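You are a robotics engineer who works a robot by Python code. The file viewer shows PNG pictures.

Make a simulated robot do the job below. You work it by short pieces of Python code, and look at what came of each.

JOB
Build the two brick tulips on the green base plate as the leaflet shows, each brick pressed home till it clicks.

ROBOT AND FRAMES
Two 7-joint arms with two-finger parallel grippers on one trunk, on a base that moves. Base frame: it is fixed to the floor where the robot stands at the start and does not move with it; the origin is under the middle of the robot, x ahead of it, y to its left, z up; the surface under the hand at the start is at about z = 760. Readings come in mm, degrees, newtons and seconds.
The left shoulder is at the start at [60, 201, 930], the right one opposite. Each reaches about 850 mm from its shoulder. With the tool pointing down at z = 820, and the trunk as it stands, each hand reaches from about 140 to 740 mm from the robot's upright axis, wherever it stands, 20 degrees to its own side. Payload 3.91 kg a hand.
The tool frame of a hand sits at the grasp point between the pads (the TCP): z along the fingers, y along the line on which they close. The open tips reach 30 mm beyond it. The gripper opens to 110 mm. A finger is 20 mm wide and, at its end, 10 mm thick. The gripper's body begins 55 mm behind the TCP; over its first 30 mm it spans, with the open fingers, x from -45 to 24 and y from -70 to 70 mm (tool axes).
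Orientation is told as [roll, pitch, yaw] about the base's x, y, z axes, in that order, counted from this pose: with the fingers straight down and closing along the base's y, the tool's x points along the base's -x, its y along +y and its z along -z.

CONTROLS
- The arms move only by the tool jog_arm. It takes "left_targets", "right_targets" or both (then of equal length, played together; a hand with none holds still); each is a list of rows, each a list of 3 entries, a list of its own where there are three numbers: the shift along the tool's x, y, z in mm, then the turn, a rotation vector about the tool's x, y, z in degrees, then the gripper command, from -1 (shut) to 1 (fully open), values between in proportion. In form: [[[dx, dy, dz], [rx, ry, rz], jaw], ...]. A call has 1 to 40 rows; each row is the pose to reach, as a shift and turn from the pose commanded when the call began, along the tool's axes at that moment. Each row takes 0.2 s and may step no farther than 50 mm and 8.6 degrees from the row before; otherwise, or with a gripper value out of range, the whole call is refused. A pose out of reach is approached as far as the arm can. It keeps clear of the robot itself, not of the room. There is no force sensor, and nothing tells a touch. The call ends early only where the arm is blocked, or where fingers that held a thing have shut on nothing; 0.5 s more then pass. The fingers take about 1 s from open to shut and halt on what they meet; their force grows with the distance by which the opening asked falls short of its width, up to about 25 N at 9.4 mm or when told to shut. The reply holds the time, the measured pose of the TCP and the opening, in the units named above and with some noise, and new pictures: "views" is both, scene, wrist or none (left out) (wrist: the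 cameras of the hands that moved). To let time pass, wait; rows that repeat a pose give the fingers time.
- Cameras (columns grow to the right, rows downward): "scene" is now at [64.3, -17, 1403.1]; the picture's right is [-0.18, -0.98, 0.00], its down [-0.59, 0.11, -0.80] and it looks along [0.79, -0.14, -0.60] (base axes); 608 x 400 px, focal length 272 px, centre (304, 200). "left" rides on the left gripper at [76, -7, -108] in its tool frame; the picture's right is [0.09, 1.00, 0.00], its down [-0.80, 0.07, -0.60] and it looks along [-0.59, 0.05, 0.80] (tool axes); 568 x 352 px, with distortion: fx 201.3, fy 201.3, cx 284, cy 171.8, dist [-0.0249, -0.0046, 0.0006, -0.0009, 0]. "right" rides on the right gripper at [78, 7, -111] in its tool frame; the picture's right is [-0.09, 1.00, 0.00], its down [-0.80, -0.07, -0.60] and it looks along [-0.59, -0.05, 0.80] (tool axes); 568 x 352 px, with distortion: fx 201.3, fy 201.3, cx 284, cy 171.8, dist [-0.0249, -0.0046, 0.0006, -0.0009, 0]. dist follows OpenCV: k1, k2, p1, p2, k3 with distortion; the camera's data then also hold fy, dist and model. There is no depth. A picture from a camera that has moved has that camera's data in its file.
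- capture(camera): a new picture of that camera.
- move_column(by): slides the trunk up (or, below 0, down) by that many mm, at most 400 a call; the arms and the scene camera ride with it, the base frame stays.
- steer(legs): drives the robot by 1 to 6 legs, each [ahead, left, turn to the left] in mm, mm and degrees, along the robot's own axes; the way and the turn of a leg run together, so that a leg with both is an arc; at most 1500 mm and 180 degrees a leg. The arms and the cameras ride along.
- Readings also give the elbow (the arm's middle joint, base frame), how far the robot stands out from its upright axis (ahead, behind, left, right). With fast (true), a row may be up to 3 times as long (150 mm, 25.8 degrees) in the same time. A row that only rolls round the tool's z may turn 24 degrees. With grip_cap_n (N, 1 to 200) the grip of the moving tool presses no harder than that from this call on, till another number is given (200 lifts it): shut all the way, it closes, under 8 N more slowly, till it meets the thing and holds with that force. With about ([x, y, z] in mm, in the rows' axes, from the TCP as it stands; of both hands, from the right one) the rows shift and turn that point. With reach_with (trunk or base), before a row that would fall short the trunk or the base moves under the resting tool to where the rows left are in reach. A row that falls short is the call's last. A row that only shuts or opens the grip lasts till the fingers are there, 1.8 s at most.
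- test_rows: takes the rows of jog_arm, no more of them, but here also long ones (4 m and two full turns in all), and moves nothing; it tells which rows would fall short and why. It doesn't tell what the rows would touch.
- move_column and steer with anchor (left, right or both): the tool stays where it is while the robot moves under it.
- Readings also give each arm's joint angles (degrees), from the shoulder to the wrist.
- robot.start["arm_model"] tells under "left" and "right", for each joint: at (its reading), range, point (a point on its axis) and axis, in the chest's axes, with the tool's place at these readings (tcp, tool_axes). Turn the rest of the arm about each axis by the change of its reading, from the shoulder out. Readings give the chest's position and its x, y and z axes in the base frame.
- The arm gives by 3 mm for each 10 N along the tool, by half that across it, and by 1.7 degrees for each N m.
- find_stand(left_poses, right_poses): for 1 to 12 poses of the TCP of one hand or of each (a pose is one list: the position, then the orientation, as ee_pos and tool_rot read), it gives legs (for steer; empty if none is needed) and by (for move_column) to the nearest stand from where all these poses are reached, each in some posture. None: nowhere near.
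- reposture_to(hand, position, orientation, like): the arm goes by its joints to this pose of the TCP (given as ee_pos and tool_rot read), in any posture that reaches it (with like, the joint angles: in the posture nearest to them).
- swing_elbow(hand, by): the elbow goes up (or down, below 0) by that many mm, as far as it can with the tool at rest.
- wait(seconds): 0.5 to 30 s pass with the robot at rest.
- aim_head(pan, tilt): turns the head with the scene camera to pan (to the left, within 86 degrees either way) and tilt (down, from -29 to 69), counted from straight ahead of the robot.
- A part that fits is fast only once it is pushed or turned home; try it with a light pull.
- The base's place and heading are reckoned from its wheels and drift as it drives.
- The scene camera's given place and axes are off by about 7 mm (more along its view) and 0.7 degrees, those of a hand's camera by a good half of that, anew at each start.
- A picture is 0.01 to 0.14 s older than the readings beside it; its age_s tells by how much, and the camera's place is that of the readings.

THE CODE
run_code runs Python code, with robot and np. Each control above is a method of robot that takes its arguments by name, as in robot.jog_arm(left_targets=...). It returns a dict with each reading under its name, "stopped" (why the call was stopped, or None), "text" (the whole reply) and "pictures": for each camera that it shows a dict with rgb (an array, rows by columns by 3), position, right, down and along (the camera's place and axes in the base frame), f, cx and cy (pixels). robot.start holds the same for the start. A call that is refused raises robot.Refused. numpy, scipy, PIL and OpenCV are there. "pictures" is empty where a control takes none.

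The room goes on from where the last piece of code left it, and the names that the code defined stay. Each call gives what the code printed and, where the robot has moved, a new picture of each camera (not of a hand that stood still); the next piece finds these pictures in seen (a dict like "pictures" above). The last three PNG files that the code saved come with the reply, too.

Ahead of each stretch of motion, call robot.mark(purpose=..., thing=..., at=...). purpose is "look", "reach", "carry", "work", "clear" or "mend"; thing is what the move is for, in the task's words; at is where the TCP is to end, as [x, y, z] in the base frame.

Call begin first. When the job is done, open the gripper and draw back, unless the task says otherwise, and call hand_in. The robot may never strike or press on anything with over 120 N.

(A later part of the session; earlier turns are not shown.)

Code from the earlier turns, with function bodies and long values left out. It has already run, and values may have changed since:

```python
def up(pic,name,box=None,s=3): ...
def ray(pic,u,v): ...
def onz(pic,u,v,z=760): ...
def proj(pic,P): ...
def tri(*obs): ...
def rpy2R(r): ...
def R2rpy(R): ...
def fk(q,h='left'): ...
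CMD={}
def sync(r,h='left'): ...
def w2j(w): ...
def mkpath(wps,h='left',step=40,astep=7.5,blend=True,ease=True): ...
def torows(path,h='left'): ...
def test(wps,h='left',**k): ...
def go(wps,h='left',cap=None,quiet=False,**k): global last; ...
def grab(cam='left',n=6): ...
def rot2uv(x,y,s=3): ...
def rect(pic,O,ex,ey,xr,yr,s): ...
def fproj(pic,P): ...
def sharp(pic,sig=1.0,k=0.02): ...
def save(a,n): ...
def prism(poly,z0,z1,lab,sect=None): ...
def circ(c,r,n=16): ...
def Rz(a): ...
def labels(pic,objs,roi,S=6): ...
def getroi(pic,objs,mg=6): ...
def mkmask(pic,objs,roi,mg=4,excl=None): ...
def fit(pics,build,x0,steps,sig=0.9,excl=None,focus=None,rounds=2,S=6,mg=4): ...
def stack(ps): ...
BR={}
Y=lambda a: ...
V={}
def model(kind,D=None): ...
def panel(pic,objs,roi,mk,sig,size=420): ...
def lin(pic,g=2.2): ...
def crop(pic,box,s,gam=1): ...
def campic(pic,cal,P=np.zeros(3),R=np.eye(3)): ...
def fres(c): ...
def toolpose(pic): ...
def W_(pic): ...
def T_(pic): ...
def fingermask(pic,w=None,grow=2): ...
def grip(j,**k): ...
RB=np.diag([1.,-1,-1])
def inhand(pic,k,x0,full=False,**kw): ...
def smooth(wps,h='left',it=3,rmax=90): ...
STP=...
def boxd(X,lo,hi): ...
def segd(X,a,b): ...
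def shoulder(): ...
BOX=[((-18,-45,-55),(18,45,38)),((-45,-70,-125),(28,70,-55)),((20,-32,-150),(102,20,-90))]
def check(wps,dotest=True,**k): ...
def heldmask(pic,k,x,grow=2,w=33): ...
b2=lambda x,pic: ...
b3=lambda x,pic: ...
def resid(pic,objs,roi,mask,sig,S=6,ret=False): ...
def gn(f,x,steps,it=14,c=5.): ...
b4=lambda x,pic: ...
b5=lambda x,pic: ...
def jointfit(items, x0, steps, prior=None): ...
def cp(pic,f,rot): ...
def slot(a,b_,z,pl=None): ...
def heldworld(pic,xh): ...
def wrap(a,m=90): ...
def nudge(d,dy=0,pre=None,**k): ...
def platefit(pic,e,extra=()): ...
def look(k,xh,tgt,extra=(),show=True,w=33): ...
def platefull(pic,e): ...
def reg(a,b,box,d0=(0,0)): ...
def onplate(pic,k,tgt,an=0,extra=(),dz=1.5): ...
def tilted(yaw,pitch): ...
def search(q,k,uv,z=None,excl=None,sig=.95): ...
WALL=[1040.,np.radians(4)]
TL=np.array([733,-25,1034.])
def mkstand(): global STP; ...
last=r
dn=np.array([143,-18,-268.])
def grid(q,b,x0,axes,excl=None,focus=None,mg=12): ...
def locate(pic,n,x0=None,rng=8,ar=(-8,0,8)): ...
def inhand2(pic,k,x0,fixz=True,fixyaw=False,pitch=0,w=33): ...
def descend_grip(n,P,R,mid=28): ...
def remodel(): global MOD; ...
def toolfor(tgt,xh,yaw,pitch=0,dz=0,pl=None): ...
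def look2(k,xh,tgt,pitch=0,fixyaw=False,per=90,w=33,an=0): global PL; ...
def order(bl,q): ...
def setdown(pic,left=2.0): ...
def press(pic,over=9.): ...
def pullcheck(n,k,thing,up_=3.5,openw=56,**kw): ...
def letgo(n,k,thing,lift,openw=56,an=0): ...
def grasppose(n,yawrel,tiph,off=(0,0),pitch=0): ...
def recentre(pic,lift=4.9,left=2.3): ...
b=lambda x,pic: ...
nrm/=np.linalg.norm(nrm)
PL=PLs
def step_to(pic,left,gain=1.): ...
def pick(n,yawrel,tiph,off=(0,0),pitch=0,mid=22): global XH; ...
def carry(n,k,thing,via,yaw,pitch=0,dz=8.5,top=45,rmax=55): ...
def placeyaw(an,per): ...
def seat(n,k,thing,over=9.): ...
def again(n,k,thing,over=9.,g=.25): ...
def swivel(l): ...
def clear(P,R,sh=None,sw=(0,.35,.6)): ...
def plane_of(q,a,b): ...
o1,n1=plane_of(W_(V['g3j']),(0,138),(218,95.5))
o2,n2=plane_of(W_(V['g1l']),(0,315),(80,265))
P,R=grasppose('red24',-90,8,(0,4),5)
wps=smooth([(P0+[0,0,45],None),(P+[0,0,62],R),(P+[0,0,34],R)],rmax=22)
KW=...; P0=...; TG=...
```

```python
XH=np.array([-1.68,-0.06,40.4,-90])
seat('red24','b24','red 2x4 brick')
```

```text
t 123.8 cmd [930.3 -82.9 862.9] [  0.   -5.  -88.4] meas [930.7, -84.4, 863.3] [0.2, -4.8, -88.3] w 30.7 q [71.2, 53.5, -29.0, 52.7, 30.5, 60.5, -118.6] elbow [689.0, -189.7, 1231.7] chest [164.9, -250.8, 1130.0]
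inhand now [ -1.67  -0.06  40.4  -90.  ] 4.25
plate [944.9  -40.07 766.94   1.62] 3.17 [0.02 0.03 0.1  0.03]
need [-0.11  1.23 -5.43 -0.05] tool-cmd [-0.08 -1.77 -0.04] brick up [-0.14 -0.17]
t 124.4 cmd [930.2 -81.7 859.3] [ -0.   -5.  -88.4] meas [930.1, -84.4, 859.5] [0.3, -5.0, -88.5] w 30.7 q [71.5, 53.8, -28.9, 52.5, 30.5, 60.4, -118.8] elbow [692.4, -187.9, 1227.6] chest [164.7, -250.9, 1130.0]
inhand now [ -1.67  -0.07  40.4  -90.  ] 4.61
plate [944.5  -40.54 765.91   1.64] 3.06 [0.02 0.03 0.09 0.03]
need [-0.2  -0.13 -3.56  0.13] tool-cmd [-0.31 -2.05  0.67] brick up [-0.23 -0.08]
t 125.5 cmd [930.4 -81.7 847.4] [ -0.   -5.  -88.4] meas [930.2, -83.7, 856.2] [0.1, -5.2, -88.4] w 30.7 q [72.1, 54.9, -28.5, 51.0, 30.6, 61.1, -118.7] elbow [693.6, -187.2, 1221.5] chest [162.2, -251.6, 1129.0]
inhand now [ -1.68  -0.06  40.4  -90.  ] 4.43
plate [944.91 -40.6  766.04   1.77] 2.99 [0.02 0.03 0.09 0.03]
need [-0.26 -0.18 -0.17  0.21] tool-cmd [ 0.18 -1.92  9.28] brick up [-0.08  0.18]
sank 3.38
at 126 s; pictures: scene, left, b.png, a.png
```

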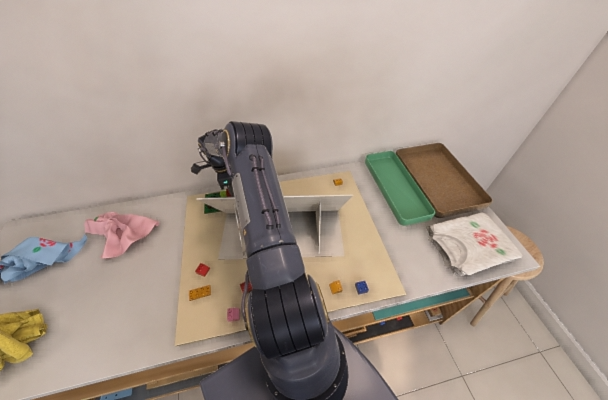

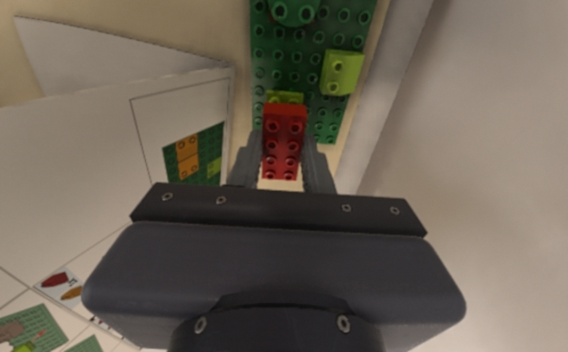

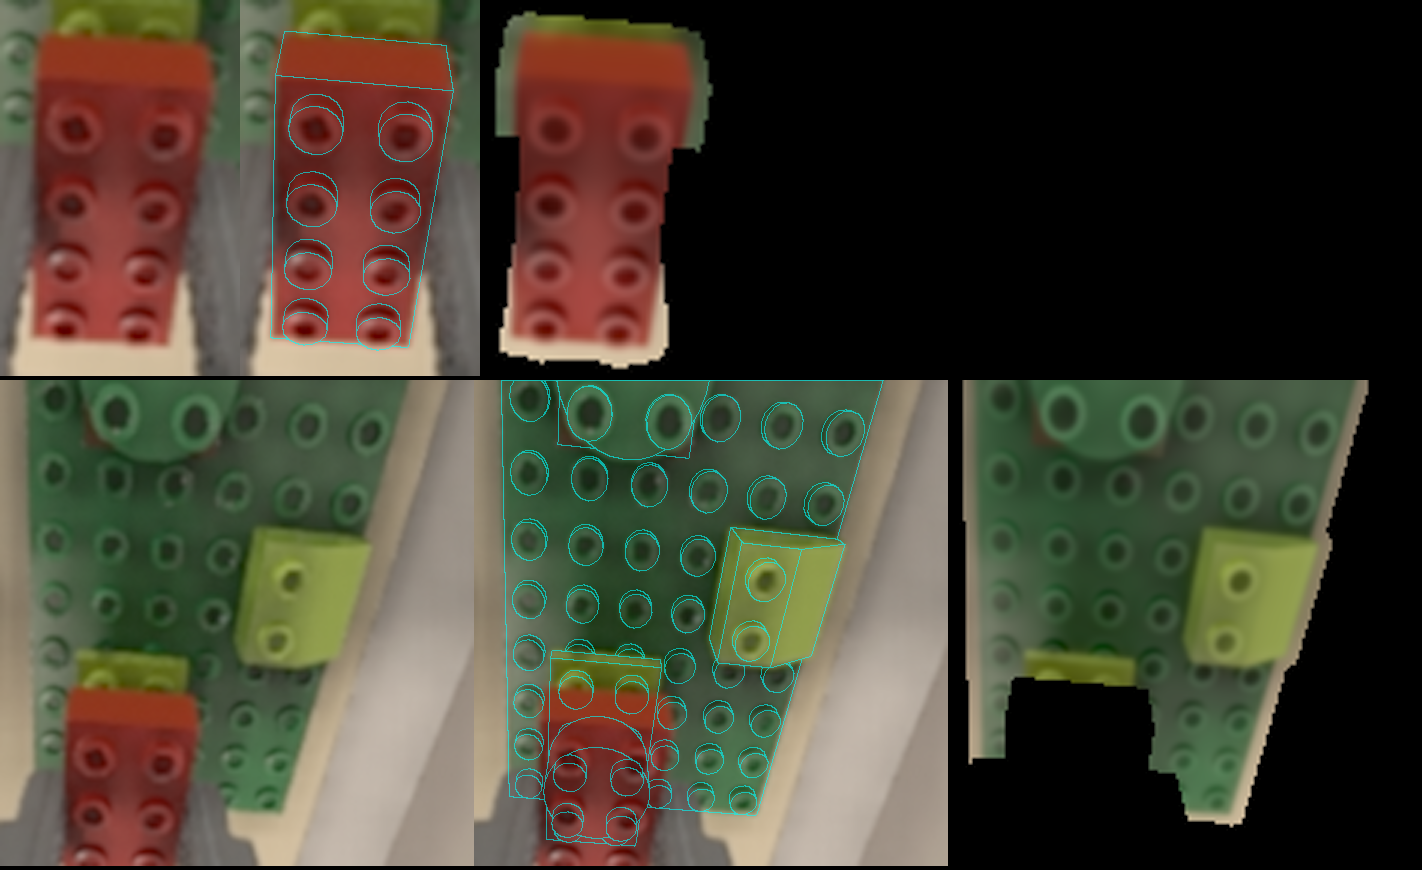

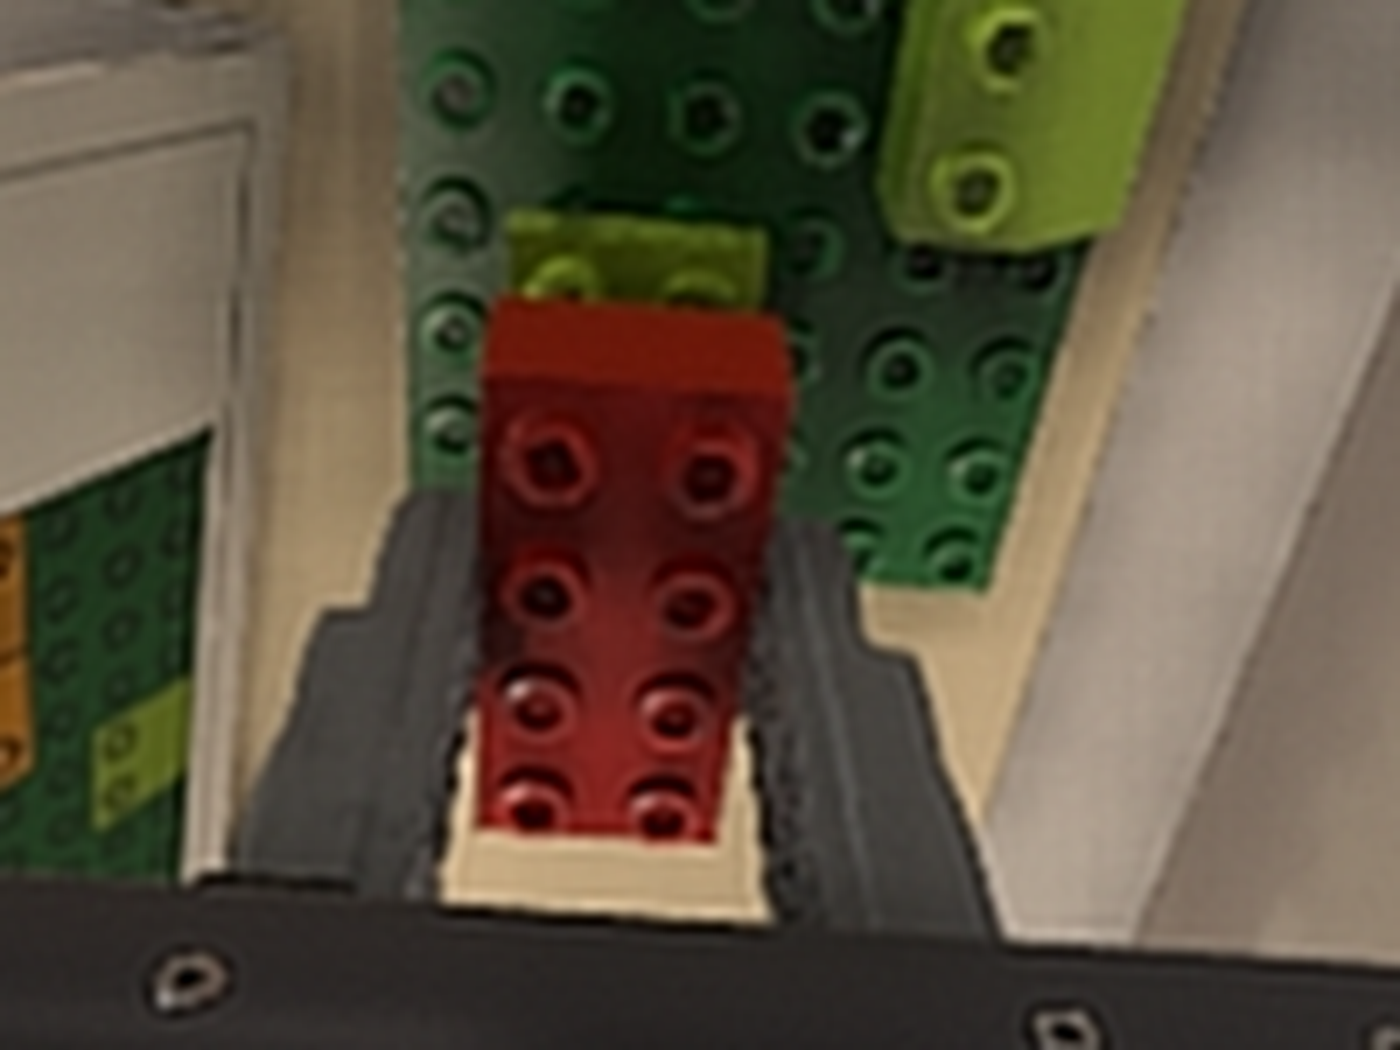

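```python
ok=pullcheck('red24','b24','red 2x4 brick',openw=54,**KW)
if ok:
    BR['or24']=('p24',np.array([585,29,7.4]))
    P,R=grasppose('or24',-90,.7);P0=CMD['left'][0]
    wps=smooth([(P0+[0,0,55],None),([850,70,925],Y(-86)),([690,85,915],R),(P+[0,5,75],R),(P+[0,0,30],R)],rmax=60)
    robot.mark(purpose='reach',thing='orange 2x4 plate',at=P.round().tolist())
    print(clear(P,R))
    if check(wps+[(P,R)],step=45):
        r=go(wps,step=45)
        V['or24a']=pic=grab();locate(pic,'or24',rng=6,ar=(0,));up(sharp(pic),'a.png',(0,0,568,220),3);print(swivel(last))
```

```text
t 126.5 cmd [930.2 -81.7 860.5] [ -0.   -5.  -88.4] meas [929.5, -82.1, 858.9] [0.1, -5.1, -88.4] w 30.7 q [71.9, 53.9, -28.5, 52.2, 30.3, 60.7, -118.9] elbow [692.7, -183.7, 1229.4] chest [163.4, -250.8, 1128.2]
inhand now [ -1.7   -0.05  40.4  -90.  ] 4.39
plate [943.69 -39.35 768.45   1.81] 3.01 [0.03 0.03 0.1  0.03]
need [-0.21 -0.12 -0.2   0.24] tool-cmd [-0.85 -0.8  -1.32] brick up [-0.05  0.1 ]
change on pull [ 0.05  0.06 -0.02  0.02] plate lifted 2.15
t 127.3 cmd [930.2 -81.7 857.8] [ -0.   -5.  -88.4] meas [930.2, -82.4, 858.4] [0.1, -5.1, -88.4] w 30.7 q [72.0, 54.2, -28.4, 51.9, 30.4, 60.6, -118.9] elbow [690.8, -186.0, 1228.9] chest [163.4, -250.8, 1128.3]
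t 128.0 cmd [930.2 -81.7 857.8] [ -0.   -5.  -88.4] meas [930.4, -82.7, 858.4] [0.0, -5.1, -88.4] w 53.8 q [72.0, 54.3, -28.4, 51.8, 30.3, 60.7, -118.8] elbow [690.8, -186.0, 1228.9] chest [163.3, -250.8, 1128.3]
released; plate [944.74 -39.61 767.13   1.84] 3.41
(np.float64(114.19051157918187), np.float64(90.20688819530474), np.float64(397.8383238634892), np.float64(355.64897340828304))
rows 14 min clearance hand/arm/wall [40. 90. 61.] at [2 7 0] reach 344.0 583.0
every row is in reach
t 131.1 cmd [585.  29. 830.] [  0.    0.  -82.6] meas [580.1, 29.2, 828.5] [-0.1, 0.0, -82.5] w 53.8 q [116.1, 33.7, -1.3, 116.1, 39.4, 15.5, -169.0] elbow [576.6, -56.5, 1335.7] chest [162.8, -251.7, 1129.5]
or24 [585.87  30.78   7.61] rms 3.8 free z [585.91  30.59 765.84   7.6 ] tool-cmd [-4.86  0.28 -1.35]
(11, 116)
at 131 s; pictures: scene, left, b.png, a.png
```

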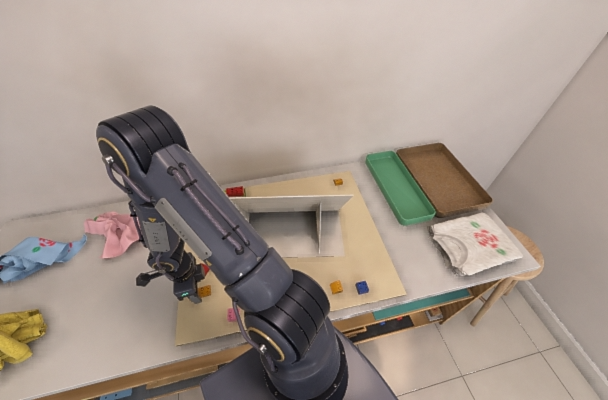

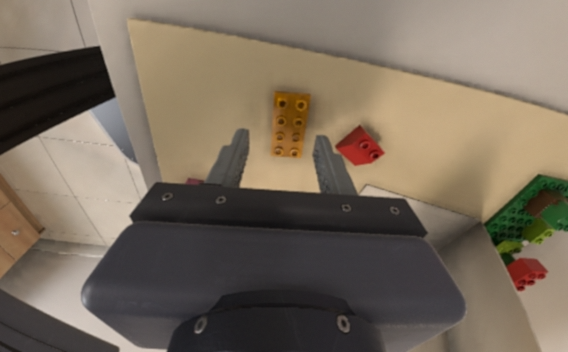

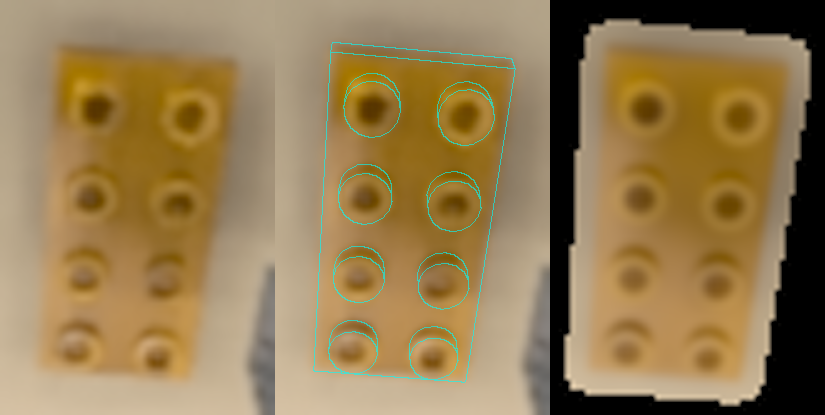

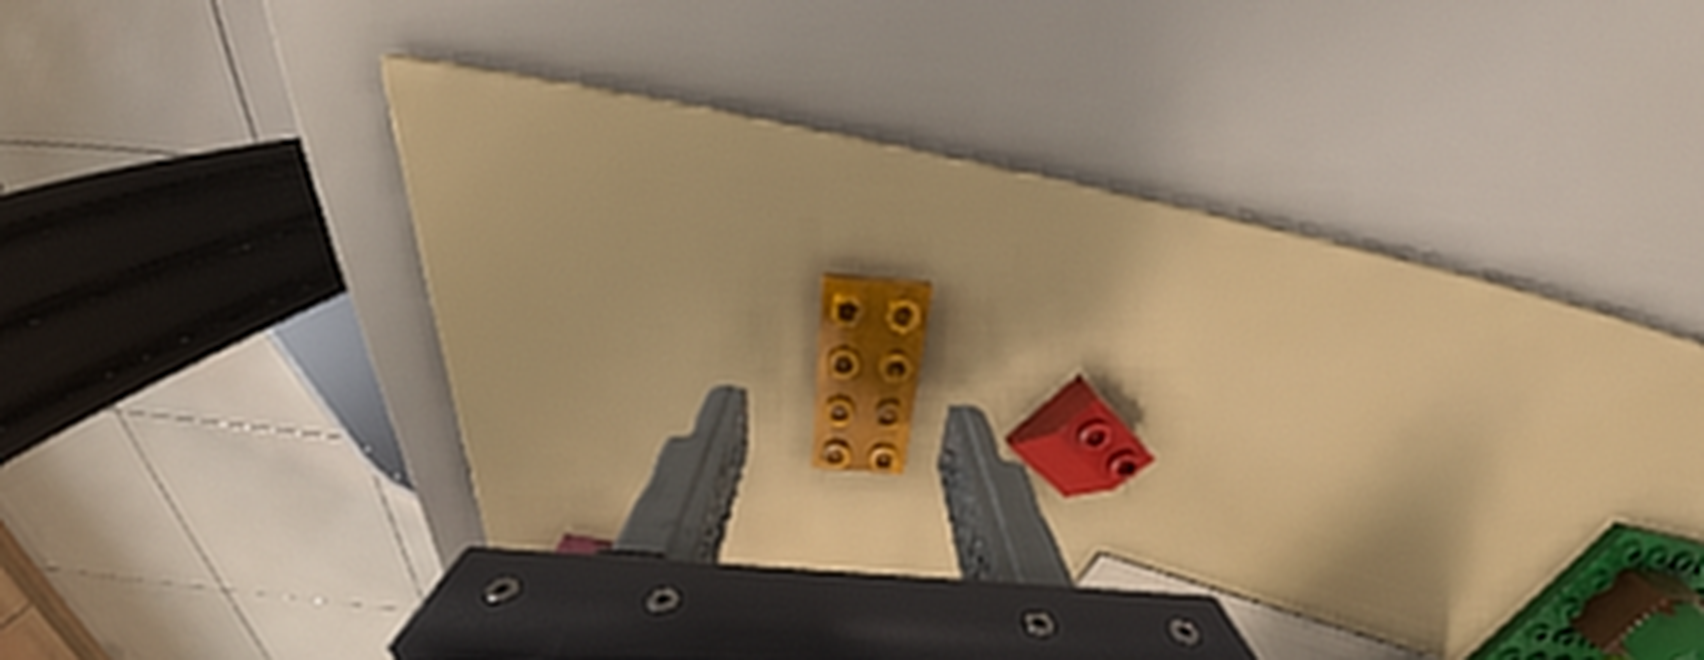

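```python
locate(pic,'rs1',rng=4,ar=(0,))
e=toolpose(pic)[0]-pic['cmd'][0]
P,R=grasppose('or24',-90,.9);P=P-[e[0]*.5,e[1]*.5,0];print(P)
wps=[(P+[0,0,12],R,None,12),(P,R,None,6)]
if check(wps,ease=False):
    r=go(wps,ease=False)
    V['or24b']=pb=grab()
    b=lambda x,q:[(MOD['p24'],x[:3],RB@Rz(x[3]))]
    x=grid(T_(pb),b,[0,0,33.6,-90],[np.arange(-4,5,2.),np.arange(-4,5,2.),[0],[0]],fingermask(pb))
    print(inhand2(pb,'p24',x,False,False,w=54));save(panel(*fit.last[0]),'b.png')
```

```text
rs1 [657.34  26.39 332.02] rms 4.09 free z [659.39  24.66 762.44 331.48] tool-cmd [-4.86  0.28 -1.35]
[588.29579869  30.64458193 800.2       ]
rows 4 min clearance hand/arm/wall [110.  88. 394.] at [1 3 1] reach 353.0 360.0
every row is in reach
t 132.2 cmd [588.3  30.6 800.2] [  0.    0.  -82.4] meas [586.0, 29.0, 798.9] [-0.1, -0.1, -82.5] w 53.3 q [118.1, 39.5, 2.9, 113.1, 36.6, 11.6, -166.2] elbow [579.4, -31.6, 1308.2] chest [163.4, -250.6, 1129.2]
(array([ -0.19409539,   0.10734637,  33.56942853, -89.85378237]), np.float64(4.13))
at 132 s; pictures: scene, left, b.png
```

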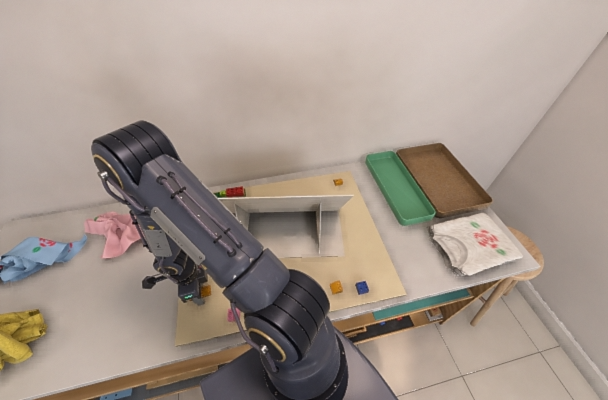

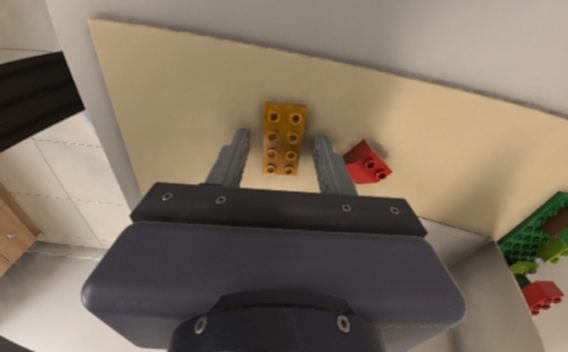

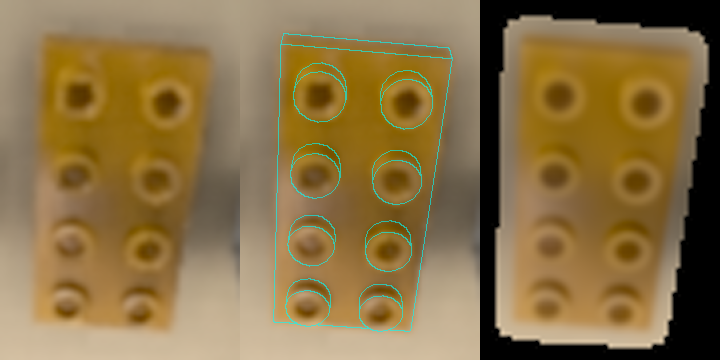

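```python
r=grip(-1)
V['or24c']=pic=grab()
XH,rms=inhand2(pic,'p24',[-.2,0,33.5,-90],False,False);print(XH,rms);save(panel(*fit.last[0]),'c.png')
def carry(n,k,thing,via,yaw,pitch=0,dz=8.0,top=45,rmax=55):
    P,R=toolfor(TG,XH,yaw,pitch=pitch,dz=dz)
    wps=smooth(via+[(P+[0,0,top],R),(P+[0,0,12],R)],rmax=rmax)+[(P+[0,0,3],R,None,9),(P,R,None,4)]
    robot.mark(purpose='carry',thing=thing,at=(P-[0,0,dz]).round().tolist())
    assert check(wps,step=42)
    go(wps,step=42);V[n+'h']=look2(k,XH,TG,**KW)
if 29<r['left_gripper_width']<33 and rms<5.5:
    TG=(-16,48,38.4);KW=dict(per=180);P0=CMD['left'][0]
    carry('or24','p24','orange 2x4 plate',[(P0+[0,3,75],None),([690,80,905],None),([850,65,905],Y(-86))],placeyaw(0,180),top=40)
```

```text
t 133.1 cmd [588.3  30.6 800.2] [  0.    0.  -82.4] meas [586.2, 29.1, 799.2] [-0.2, 0.0, -82.5] w 31.0 q [117.8, 39.5, 2.6, 113.0, 36.5, 11.9, -165.9] elbow [582.5, -31.2, 1310.9] chest [163.3, -250.6, 1129.2]
[ -0.30020626  -0.20326432  33.72150937 -89.94568079] 4.43
rows 14 min clearance hand/arm/wall [47. 74. 58.] at [ 6 13 11] reach 350.0 608.0
every row is in reach
t 136.2 cmd [927.4   8.2 852.4] [  0.    0.  -88.2] meas [926.9, 7.9, 852.3] [0.0, -0.3, -87.9] w 31.0 q [86.2, 57.1, -12.6, 41.8, 12.7, 61.8, -115.8] elbow [682.0, -119.4, 1204.0] chest [163.4, -250.2, 1129.9]
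inhand now [ -0.31  -0.15  33.72 -90.05] 5.43
plate [944.16 -38.65 766.37   2.07] 3.15 [0.07 0.08 0.2  0.06]
need [-0.19  1.25 -7.77 -0.1 ] tool-cmd [-0.59 -0.22 -0.16] brick up [-0.02  0.22]
at 136 s; pictures: scene, left, c.png, b.png, a.png
```

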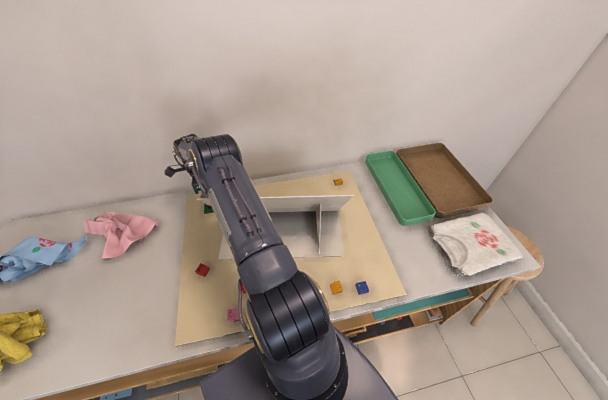

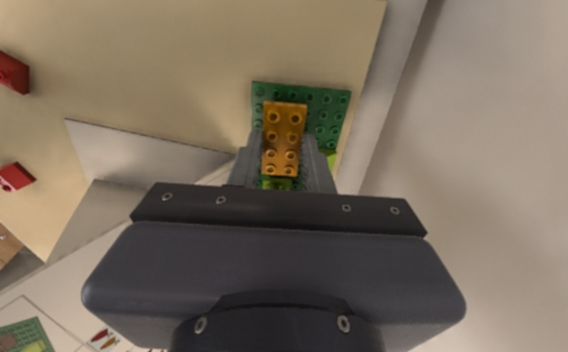

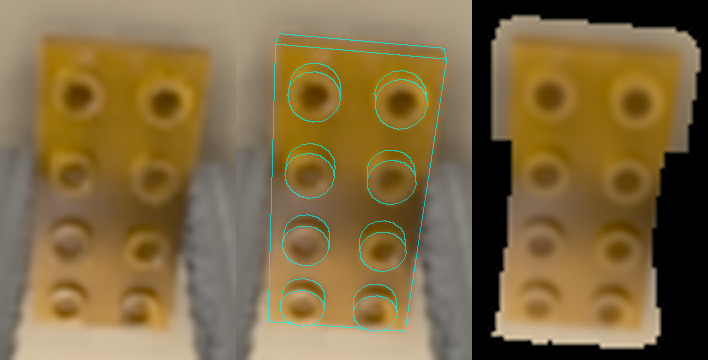

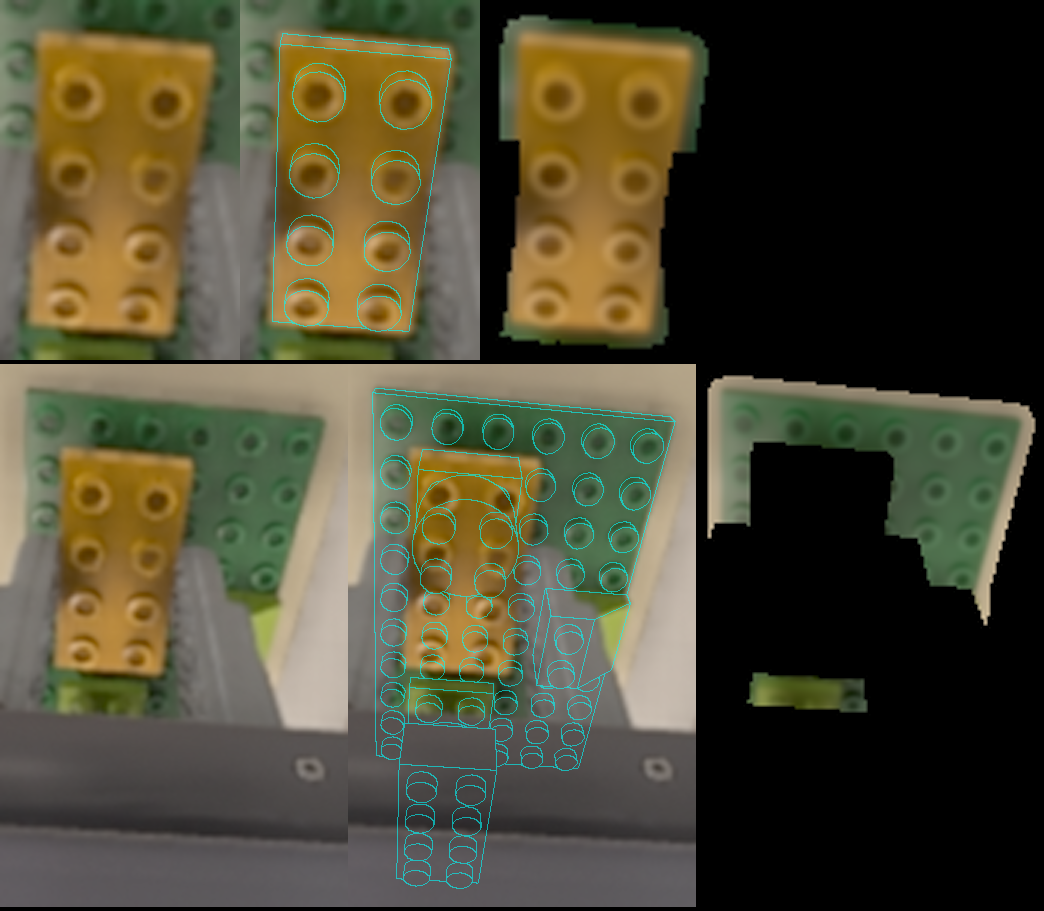

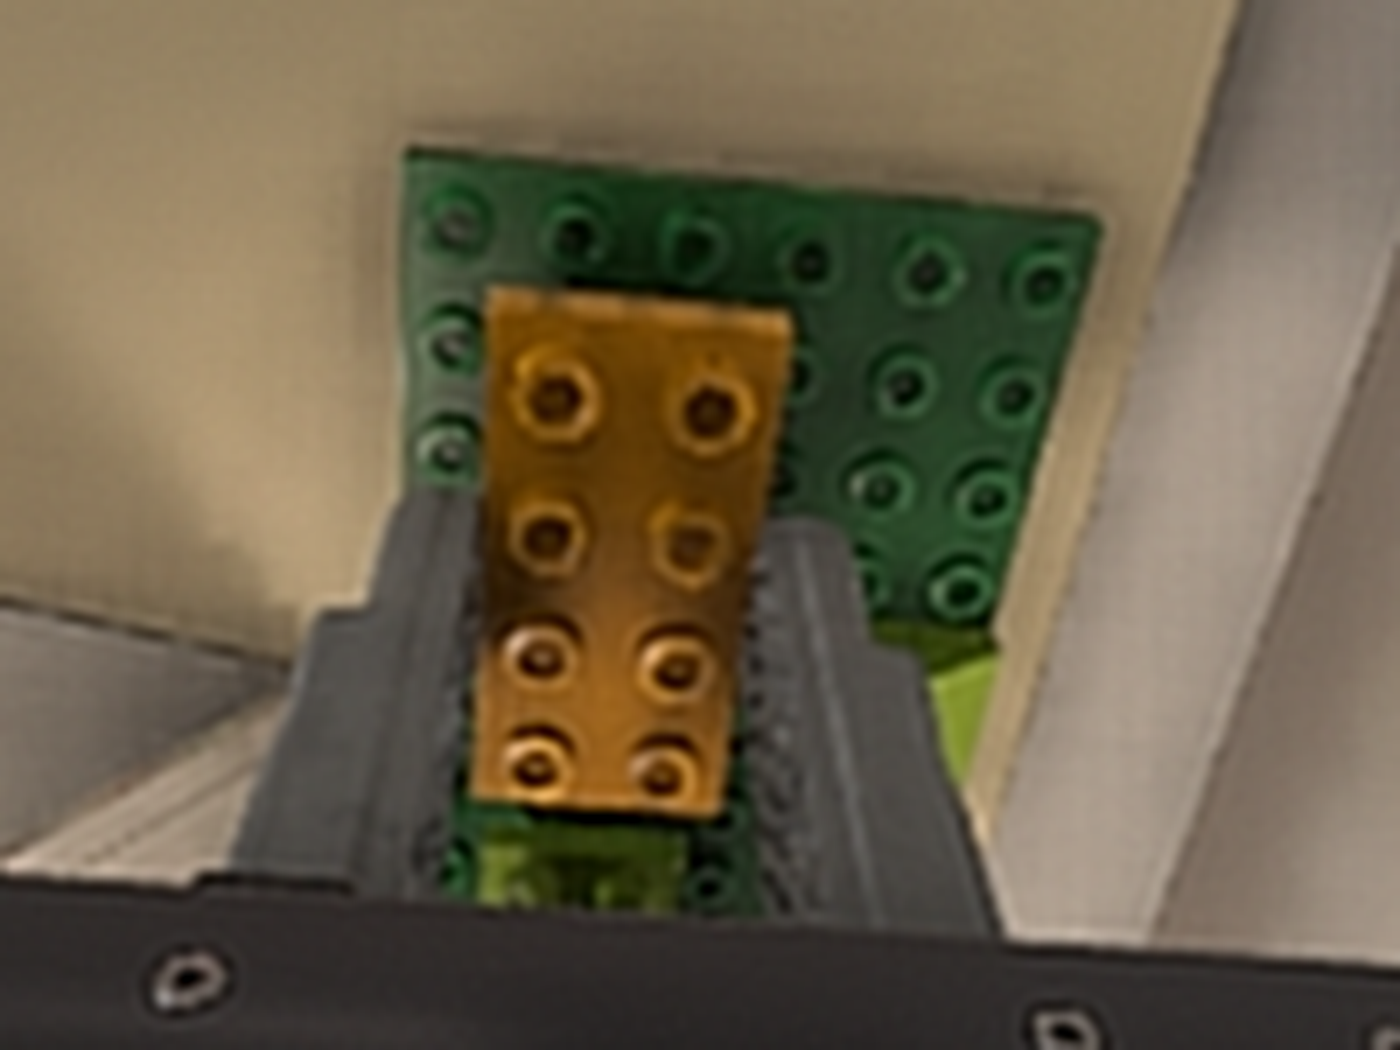

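```python
seat('or24','p24','orange 2x4 plate')
```

```text
t 137.0 cmd [927.    9.3 846.7] [  0.    0.  -88.3] meas [928.1, 10.2, 847.4] [0.0, -0.1, -88.3] w 31.0 q [86.5, 57.9, -12.4, 41.1, 12.7, 61.9, -116.2] elbow [683.3, -117.2, 1198.2] chest [163.1, -250.4, 1130.0]
inhand now [ -0.36  -0.11  33.72 -90.02] 5.47
plate [945.62 -38.07 765.41   2.12] 3.52 [0.08 0.09 0.23 0.07]
need [-0.02 -0.46 -3.99  0.41] tool-cmd [1.11 0.82 0.87] brick up [0.02 0.11]
t 138.2 cmd [927.2   9.3 834.5] [  0.    0.  -88.3] meas [926.1, 8.9, 843.9] [0.1, -0.1, -88.4] w 31.0 q [86.5, 58.6, -12.5, 40.4, 12.6, 61.7, -116.0] elbow [683.6, -116.1, 1197.0] chest [162.5, -250.5, 1129.8]
inhand now [ -0.33  -0.14  33.72 -89.99] 5.23
plate [943.39 -38.72 765.56   2.13] 3.23 [0.09 0.09 0.24 0.07]
need [-0.19 -0.36 -0.4   0.45] tool-cmd [-1.2   0.01  9.56] brick up [-0.05  0.01]
sank 3.59
at 138 s; pictures: scene, left, b.png, a.png
```

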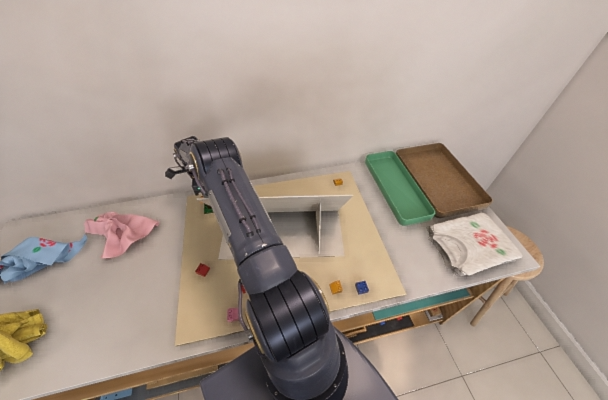

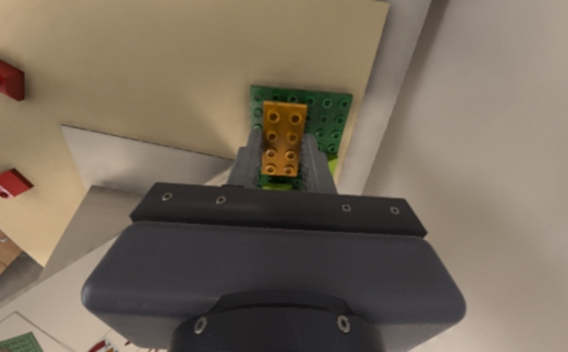

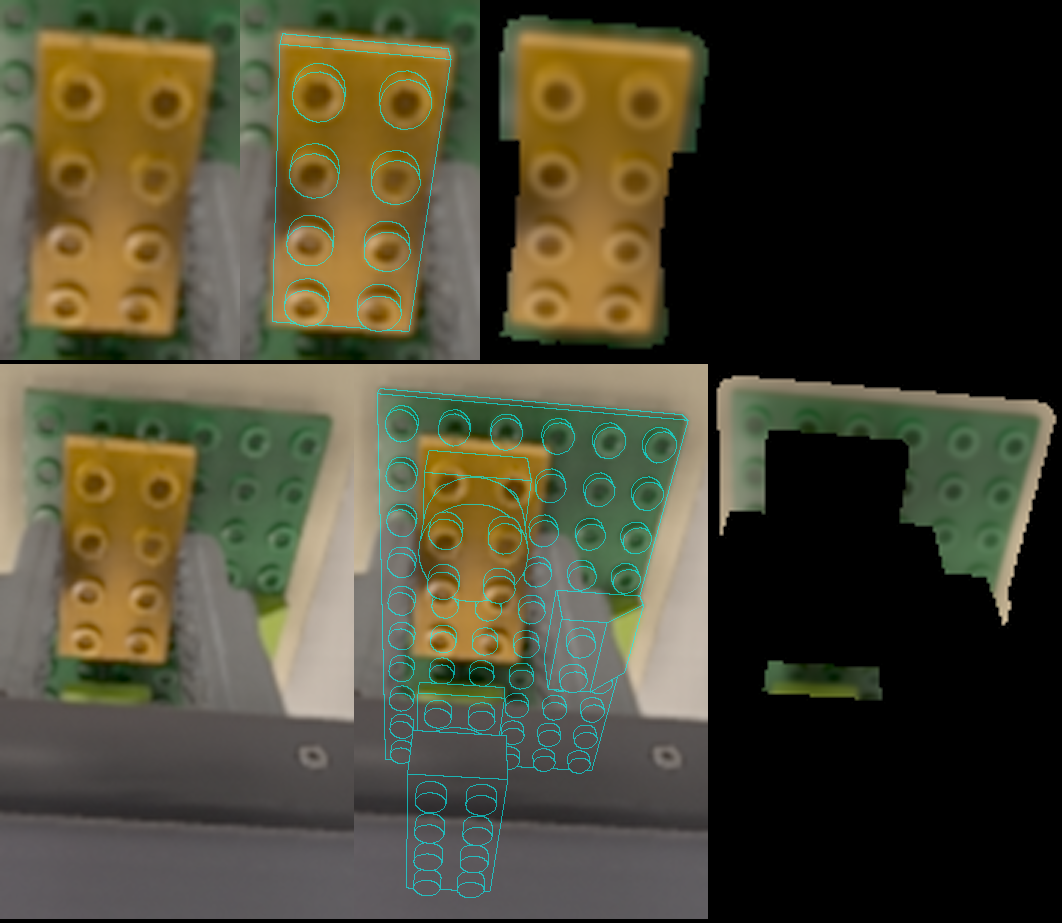

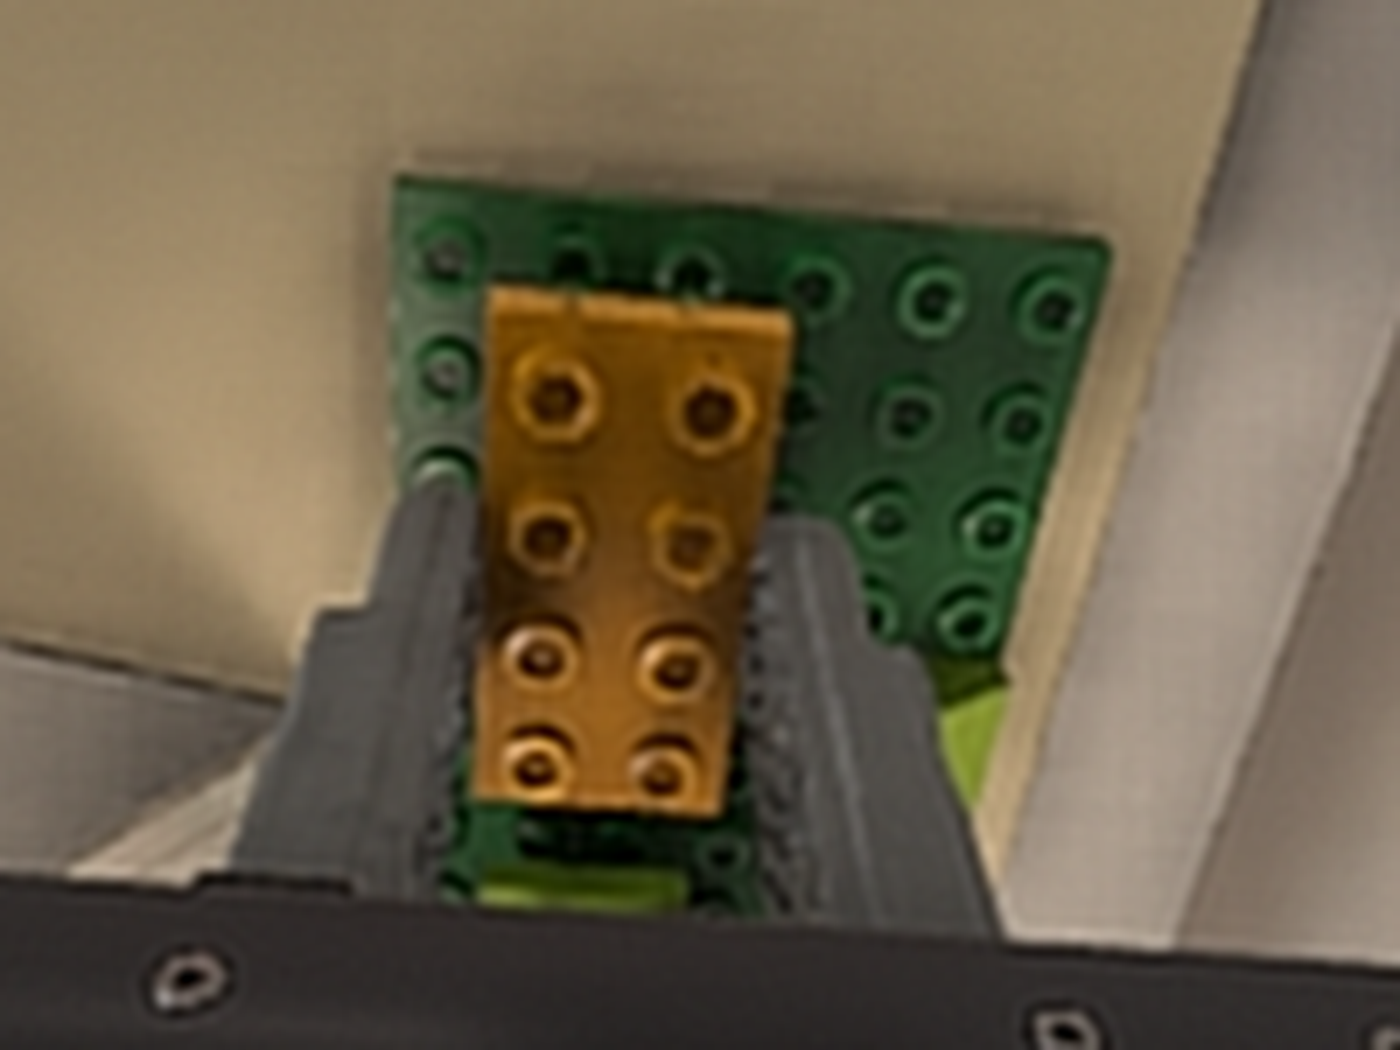

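```python
ok=pullcheck('or24','p24','orange 2x4 plate',openw=54,**KW)
print(ok, CMD['left'], PL)
import inspect
```

```text
t 139.4 cmd [927.    9.3 848.3] [  0.    0.  -88.3] meas [927.0, 9.2, 846.9] [0.0, -0.1, -88.4] w 31.0 q [86.4, 57.5, -12.4, 41.9, 12.5, 61.3, -116.2] elbow [681.5, -117.6, 1203.7] chest [162.9, -250.6, 1130.4]
inhand now [ -0.33  -0.14  33.72 -90.01] 5.43
plate [944.11 -39.21 768.67   2.05] 3.22 [0.1  0.09 0.24 0.08]
need [-0.09 -0.24 -0.31  0.37] tool-cmd [-0.26 -0.59 -1.22] brick up [ 0.04 -0.01]
change on pull [ 0.1   0.12  0.09 -0.08] plate lifted 2.37
t 139.9 cmd [927.    9.3 845.4] [  0.    0.  -88.3] meas [926.2, 7.9, 844.0] [0.0, -0.1, -88.4] w 31.0 q [86.4, 57.9, -12.4, 41.6, 12.5, 61.2, -116.1] elbow [684.4, -119.2, 1200.8] chest [162.8, -250.6, 1130.5]
t 140.7 cmd [927.    9.3 845.4] [  0.    0.  -88.3] meas [926.4, 7.8, 844.1] [0.0, -0.1, -88.3] w 54.0 q [86.4, 58.0, -12.4, 41.4, 12.4, 61.3, -116.1] elbow [680.6, -117.7, 1197.4] chest [162.8, -250.6, 1130.5]
released; plate [944.01 -39.37 767.05   1.82] 4.72
True [array([926.97419352,   9.31629772, 845.44875484]), array([[-0.02941385,  0.99956732,  0.        ],
       [ 0.99956732,  0.02941385,  0.        ],
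       [ 0.        ,  0.        , -1.        ]])] [944.00738971 -39.37199888 766.3          1.81844139]
at 141 s; pictures: scene, left, b.png, a.png
```

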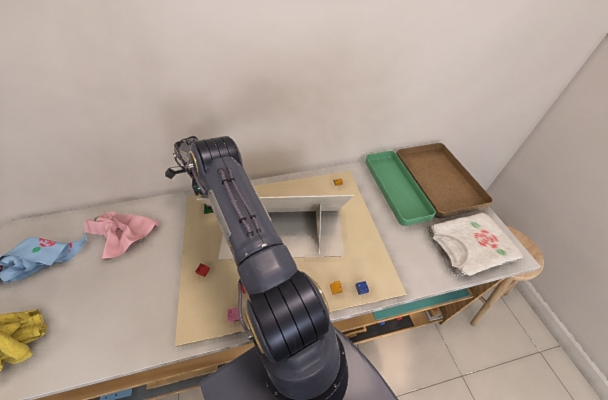

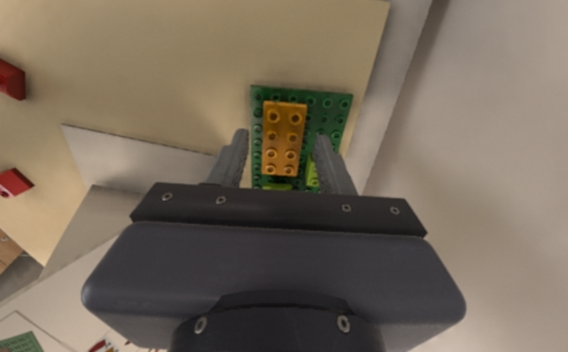

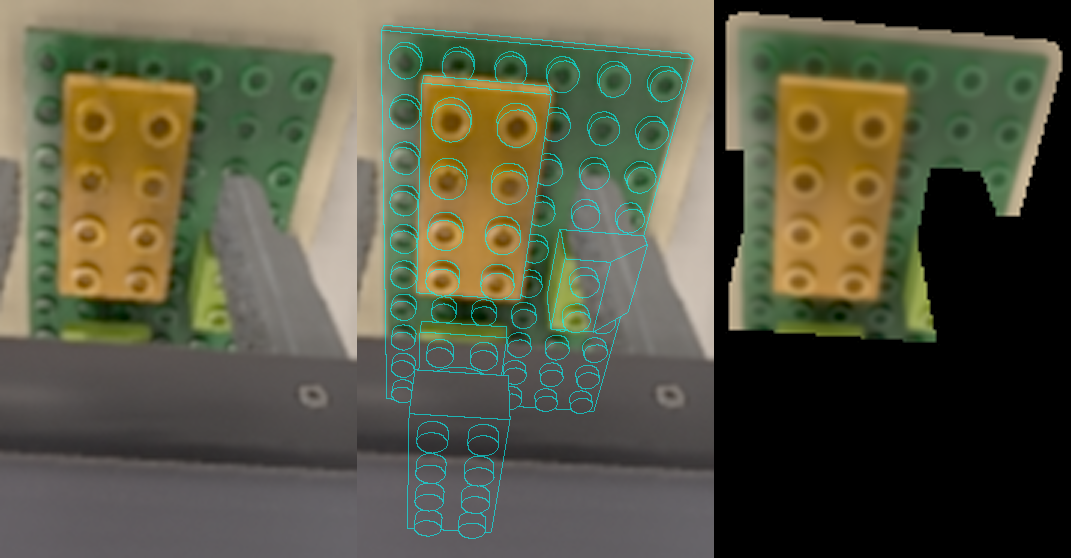

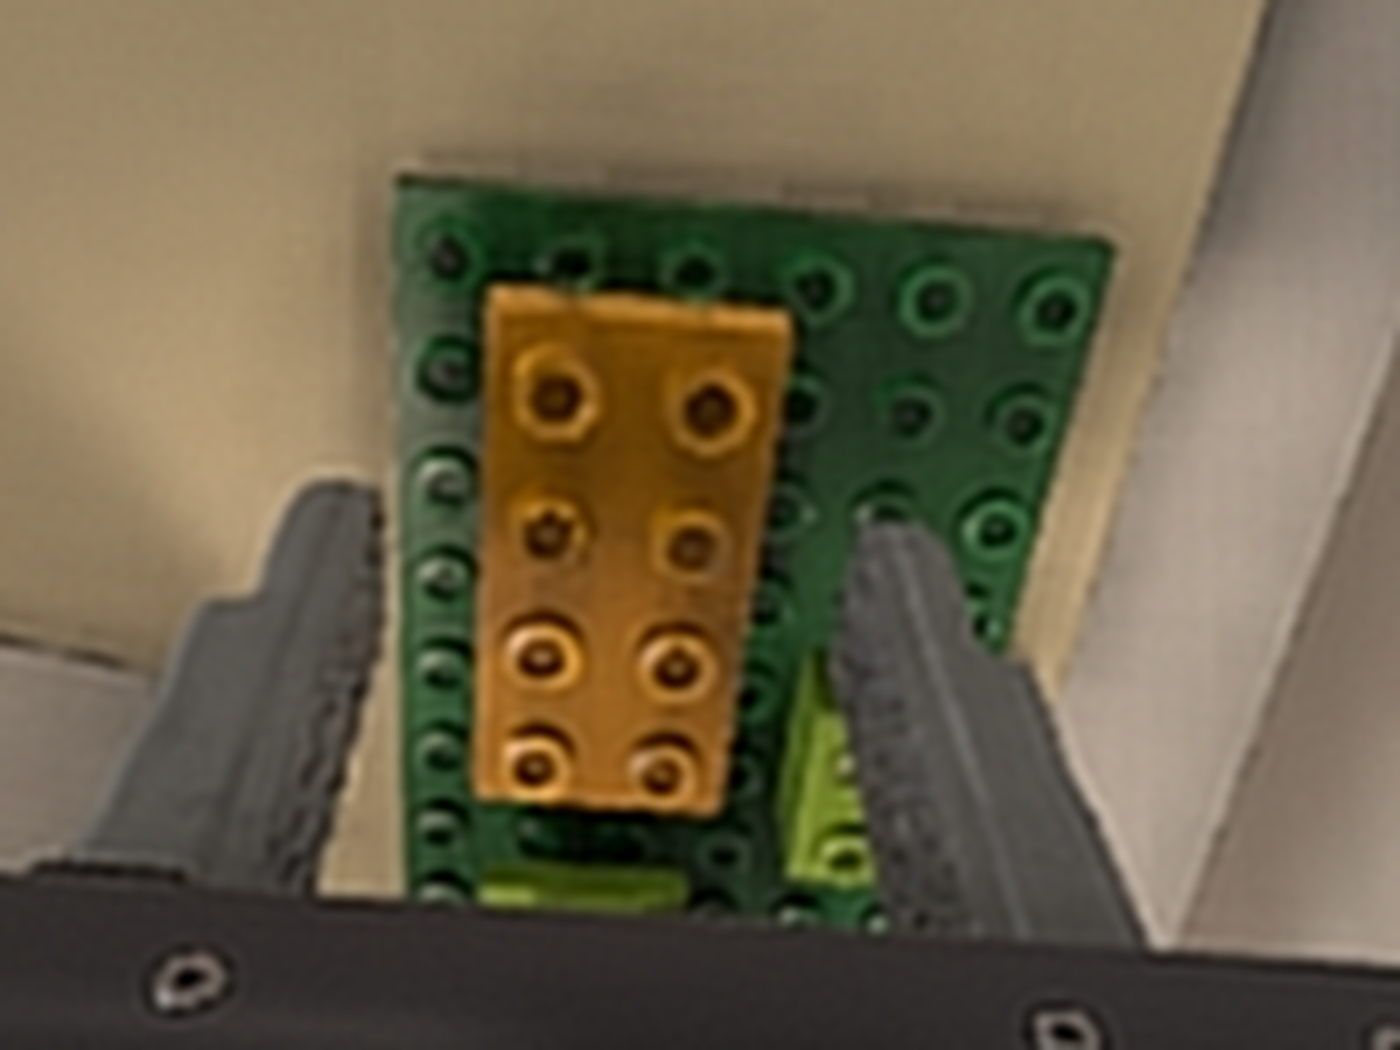

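```python
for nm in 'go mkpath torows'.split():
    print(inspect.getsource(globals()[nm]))
print(BOX,WALL)
from PIL import Image
ims=[V['h%d'%i]['rgb'] for i in range(1,13)]
print([i.shape for i in ims])
Image.fromarray(np.vstack([np.hstack(ims[i*3:i*3+3]) for i in range(4)])).save('a.png')
import os;print(os.getcwd(),sorted(os.listdir('.')))
```

```text
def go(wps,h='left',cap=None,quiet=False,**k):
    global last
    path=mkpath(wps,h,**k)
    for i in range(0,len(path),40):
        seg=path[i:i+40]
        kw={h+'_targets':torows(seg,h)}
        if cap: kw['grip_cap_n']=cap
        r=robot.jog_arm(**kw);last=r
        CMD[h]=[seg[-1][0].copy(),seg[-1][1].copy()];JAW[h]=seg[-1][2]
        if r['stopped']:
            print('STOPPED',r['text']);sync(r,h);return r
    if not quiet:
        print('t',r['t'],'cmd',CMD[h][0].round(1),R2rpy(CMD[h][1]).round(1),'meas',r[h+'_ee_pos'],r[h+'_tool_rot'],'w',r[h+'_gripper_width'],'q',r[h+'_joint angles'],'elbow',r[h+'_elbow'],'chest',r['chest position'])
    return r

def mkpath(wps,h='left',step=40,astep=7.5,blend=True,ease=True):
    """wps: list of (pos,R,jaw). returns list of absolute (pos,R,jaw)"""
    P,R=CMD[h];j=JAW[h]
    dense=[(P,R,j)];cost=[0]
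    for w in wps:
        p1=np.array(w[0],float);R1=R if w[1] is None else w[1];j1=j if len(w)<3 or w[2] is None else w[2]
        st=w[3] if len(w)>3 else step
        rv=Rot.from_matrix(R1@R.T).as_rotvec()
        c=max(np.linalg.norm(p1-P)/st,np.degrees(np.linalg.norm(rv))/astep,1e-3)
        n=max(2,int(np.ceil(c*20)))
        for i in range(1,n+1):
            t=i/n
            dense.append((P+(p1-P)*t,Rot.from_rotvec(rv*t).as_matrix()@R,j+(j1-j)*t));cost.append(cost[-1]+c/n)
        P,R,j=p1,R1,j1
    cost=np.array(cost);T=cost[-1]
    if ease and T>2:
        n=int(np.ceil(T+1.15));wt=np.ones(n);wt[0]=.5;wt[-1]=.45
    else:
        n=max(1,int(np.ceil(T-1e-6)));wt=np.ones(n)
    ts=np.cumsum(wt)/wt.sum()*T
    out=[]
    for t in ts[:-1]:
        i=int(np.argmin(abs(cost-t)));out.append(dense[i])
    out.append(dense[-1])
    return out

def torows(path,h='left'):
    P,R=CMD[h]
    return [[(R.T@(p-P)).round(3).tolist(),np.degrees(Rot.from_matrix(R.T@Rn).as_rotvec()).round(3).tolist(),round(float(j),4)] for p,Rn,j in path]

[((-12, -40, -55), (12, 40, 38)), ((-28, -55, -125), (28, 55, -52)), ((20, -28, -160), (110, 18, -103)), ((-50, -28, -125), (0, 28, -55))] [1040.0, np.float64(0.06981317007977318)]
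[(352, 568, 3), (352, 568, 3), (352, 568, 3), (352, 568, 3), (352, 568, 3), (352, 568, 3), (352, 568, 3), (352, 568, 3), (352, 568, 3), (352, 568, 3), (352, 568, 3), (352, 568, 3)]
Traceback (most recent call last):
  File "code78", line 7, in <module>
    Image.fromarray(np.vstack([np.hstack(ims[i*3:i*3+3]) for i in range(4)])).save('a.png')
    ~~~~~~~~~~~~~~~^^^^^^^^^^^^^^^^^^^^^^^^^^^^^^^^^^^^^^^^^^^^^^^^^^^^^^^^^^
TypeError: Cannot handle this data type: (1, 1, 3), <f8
at 141 s; pictures: none, as the robot has not moved
```

```python
Image.fromarray(np.clip(np.vstack([np.hstack(ims[i*3:i*3+3]) for i in range(4)]),0,255).astype(np.uint8)).save('a.png')
import os;print(os.getcwd(),sorted(os.listdir('.')))
```

```text
/workdir/runs/start0 ['.link', '.mark', '.new', '.shown', 'a.png', 'b.png', 'c.png', 'now.json', 'pics', 'printed.txt']
at 141 s; pictures: a.png
```

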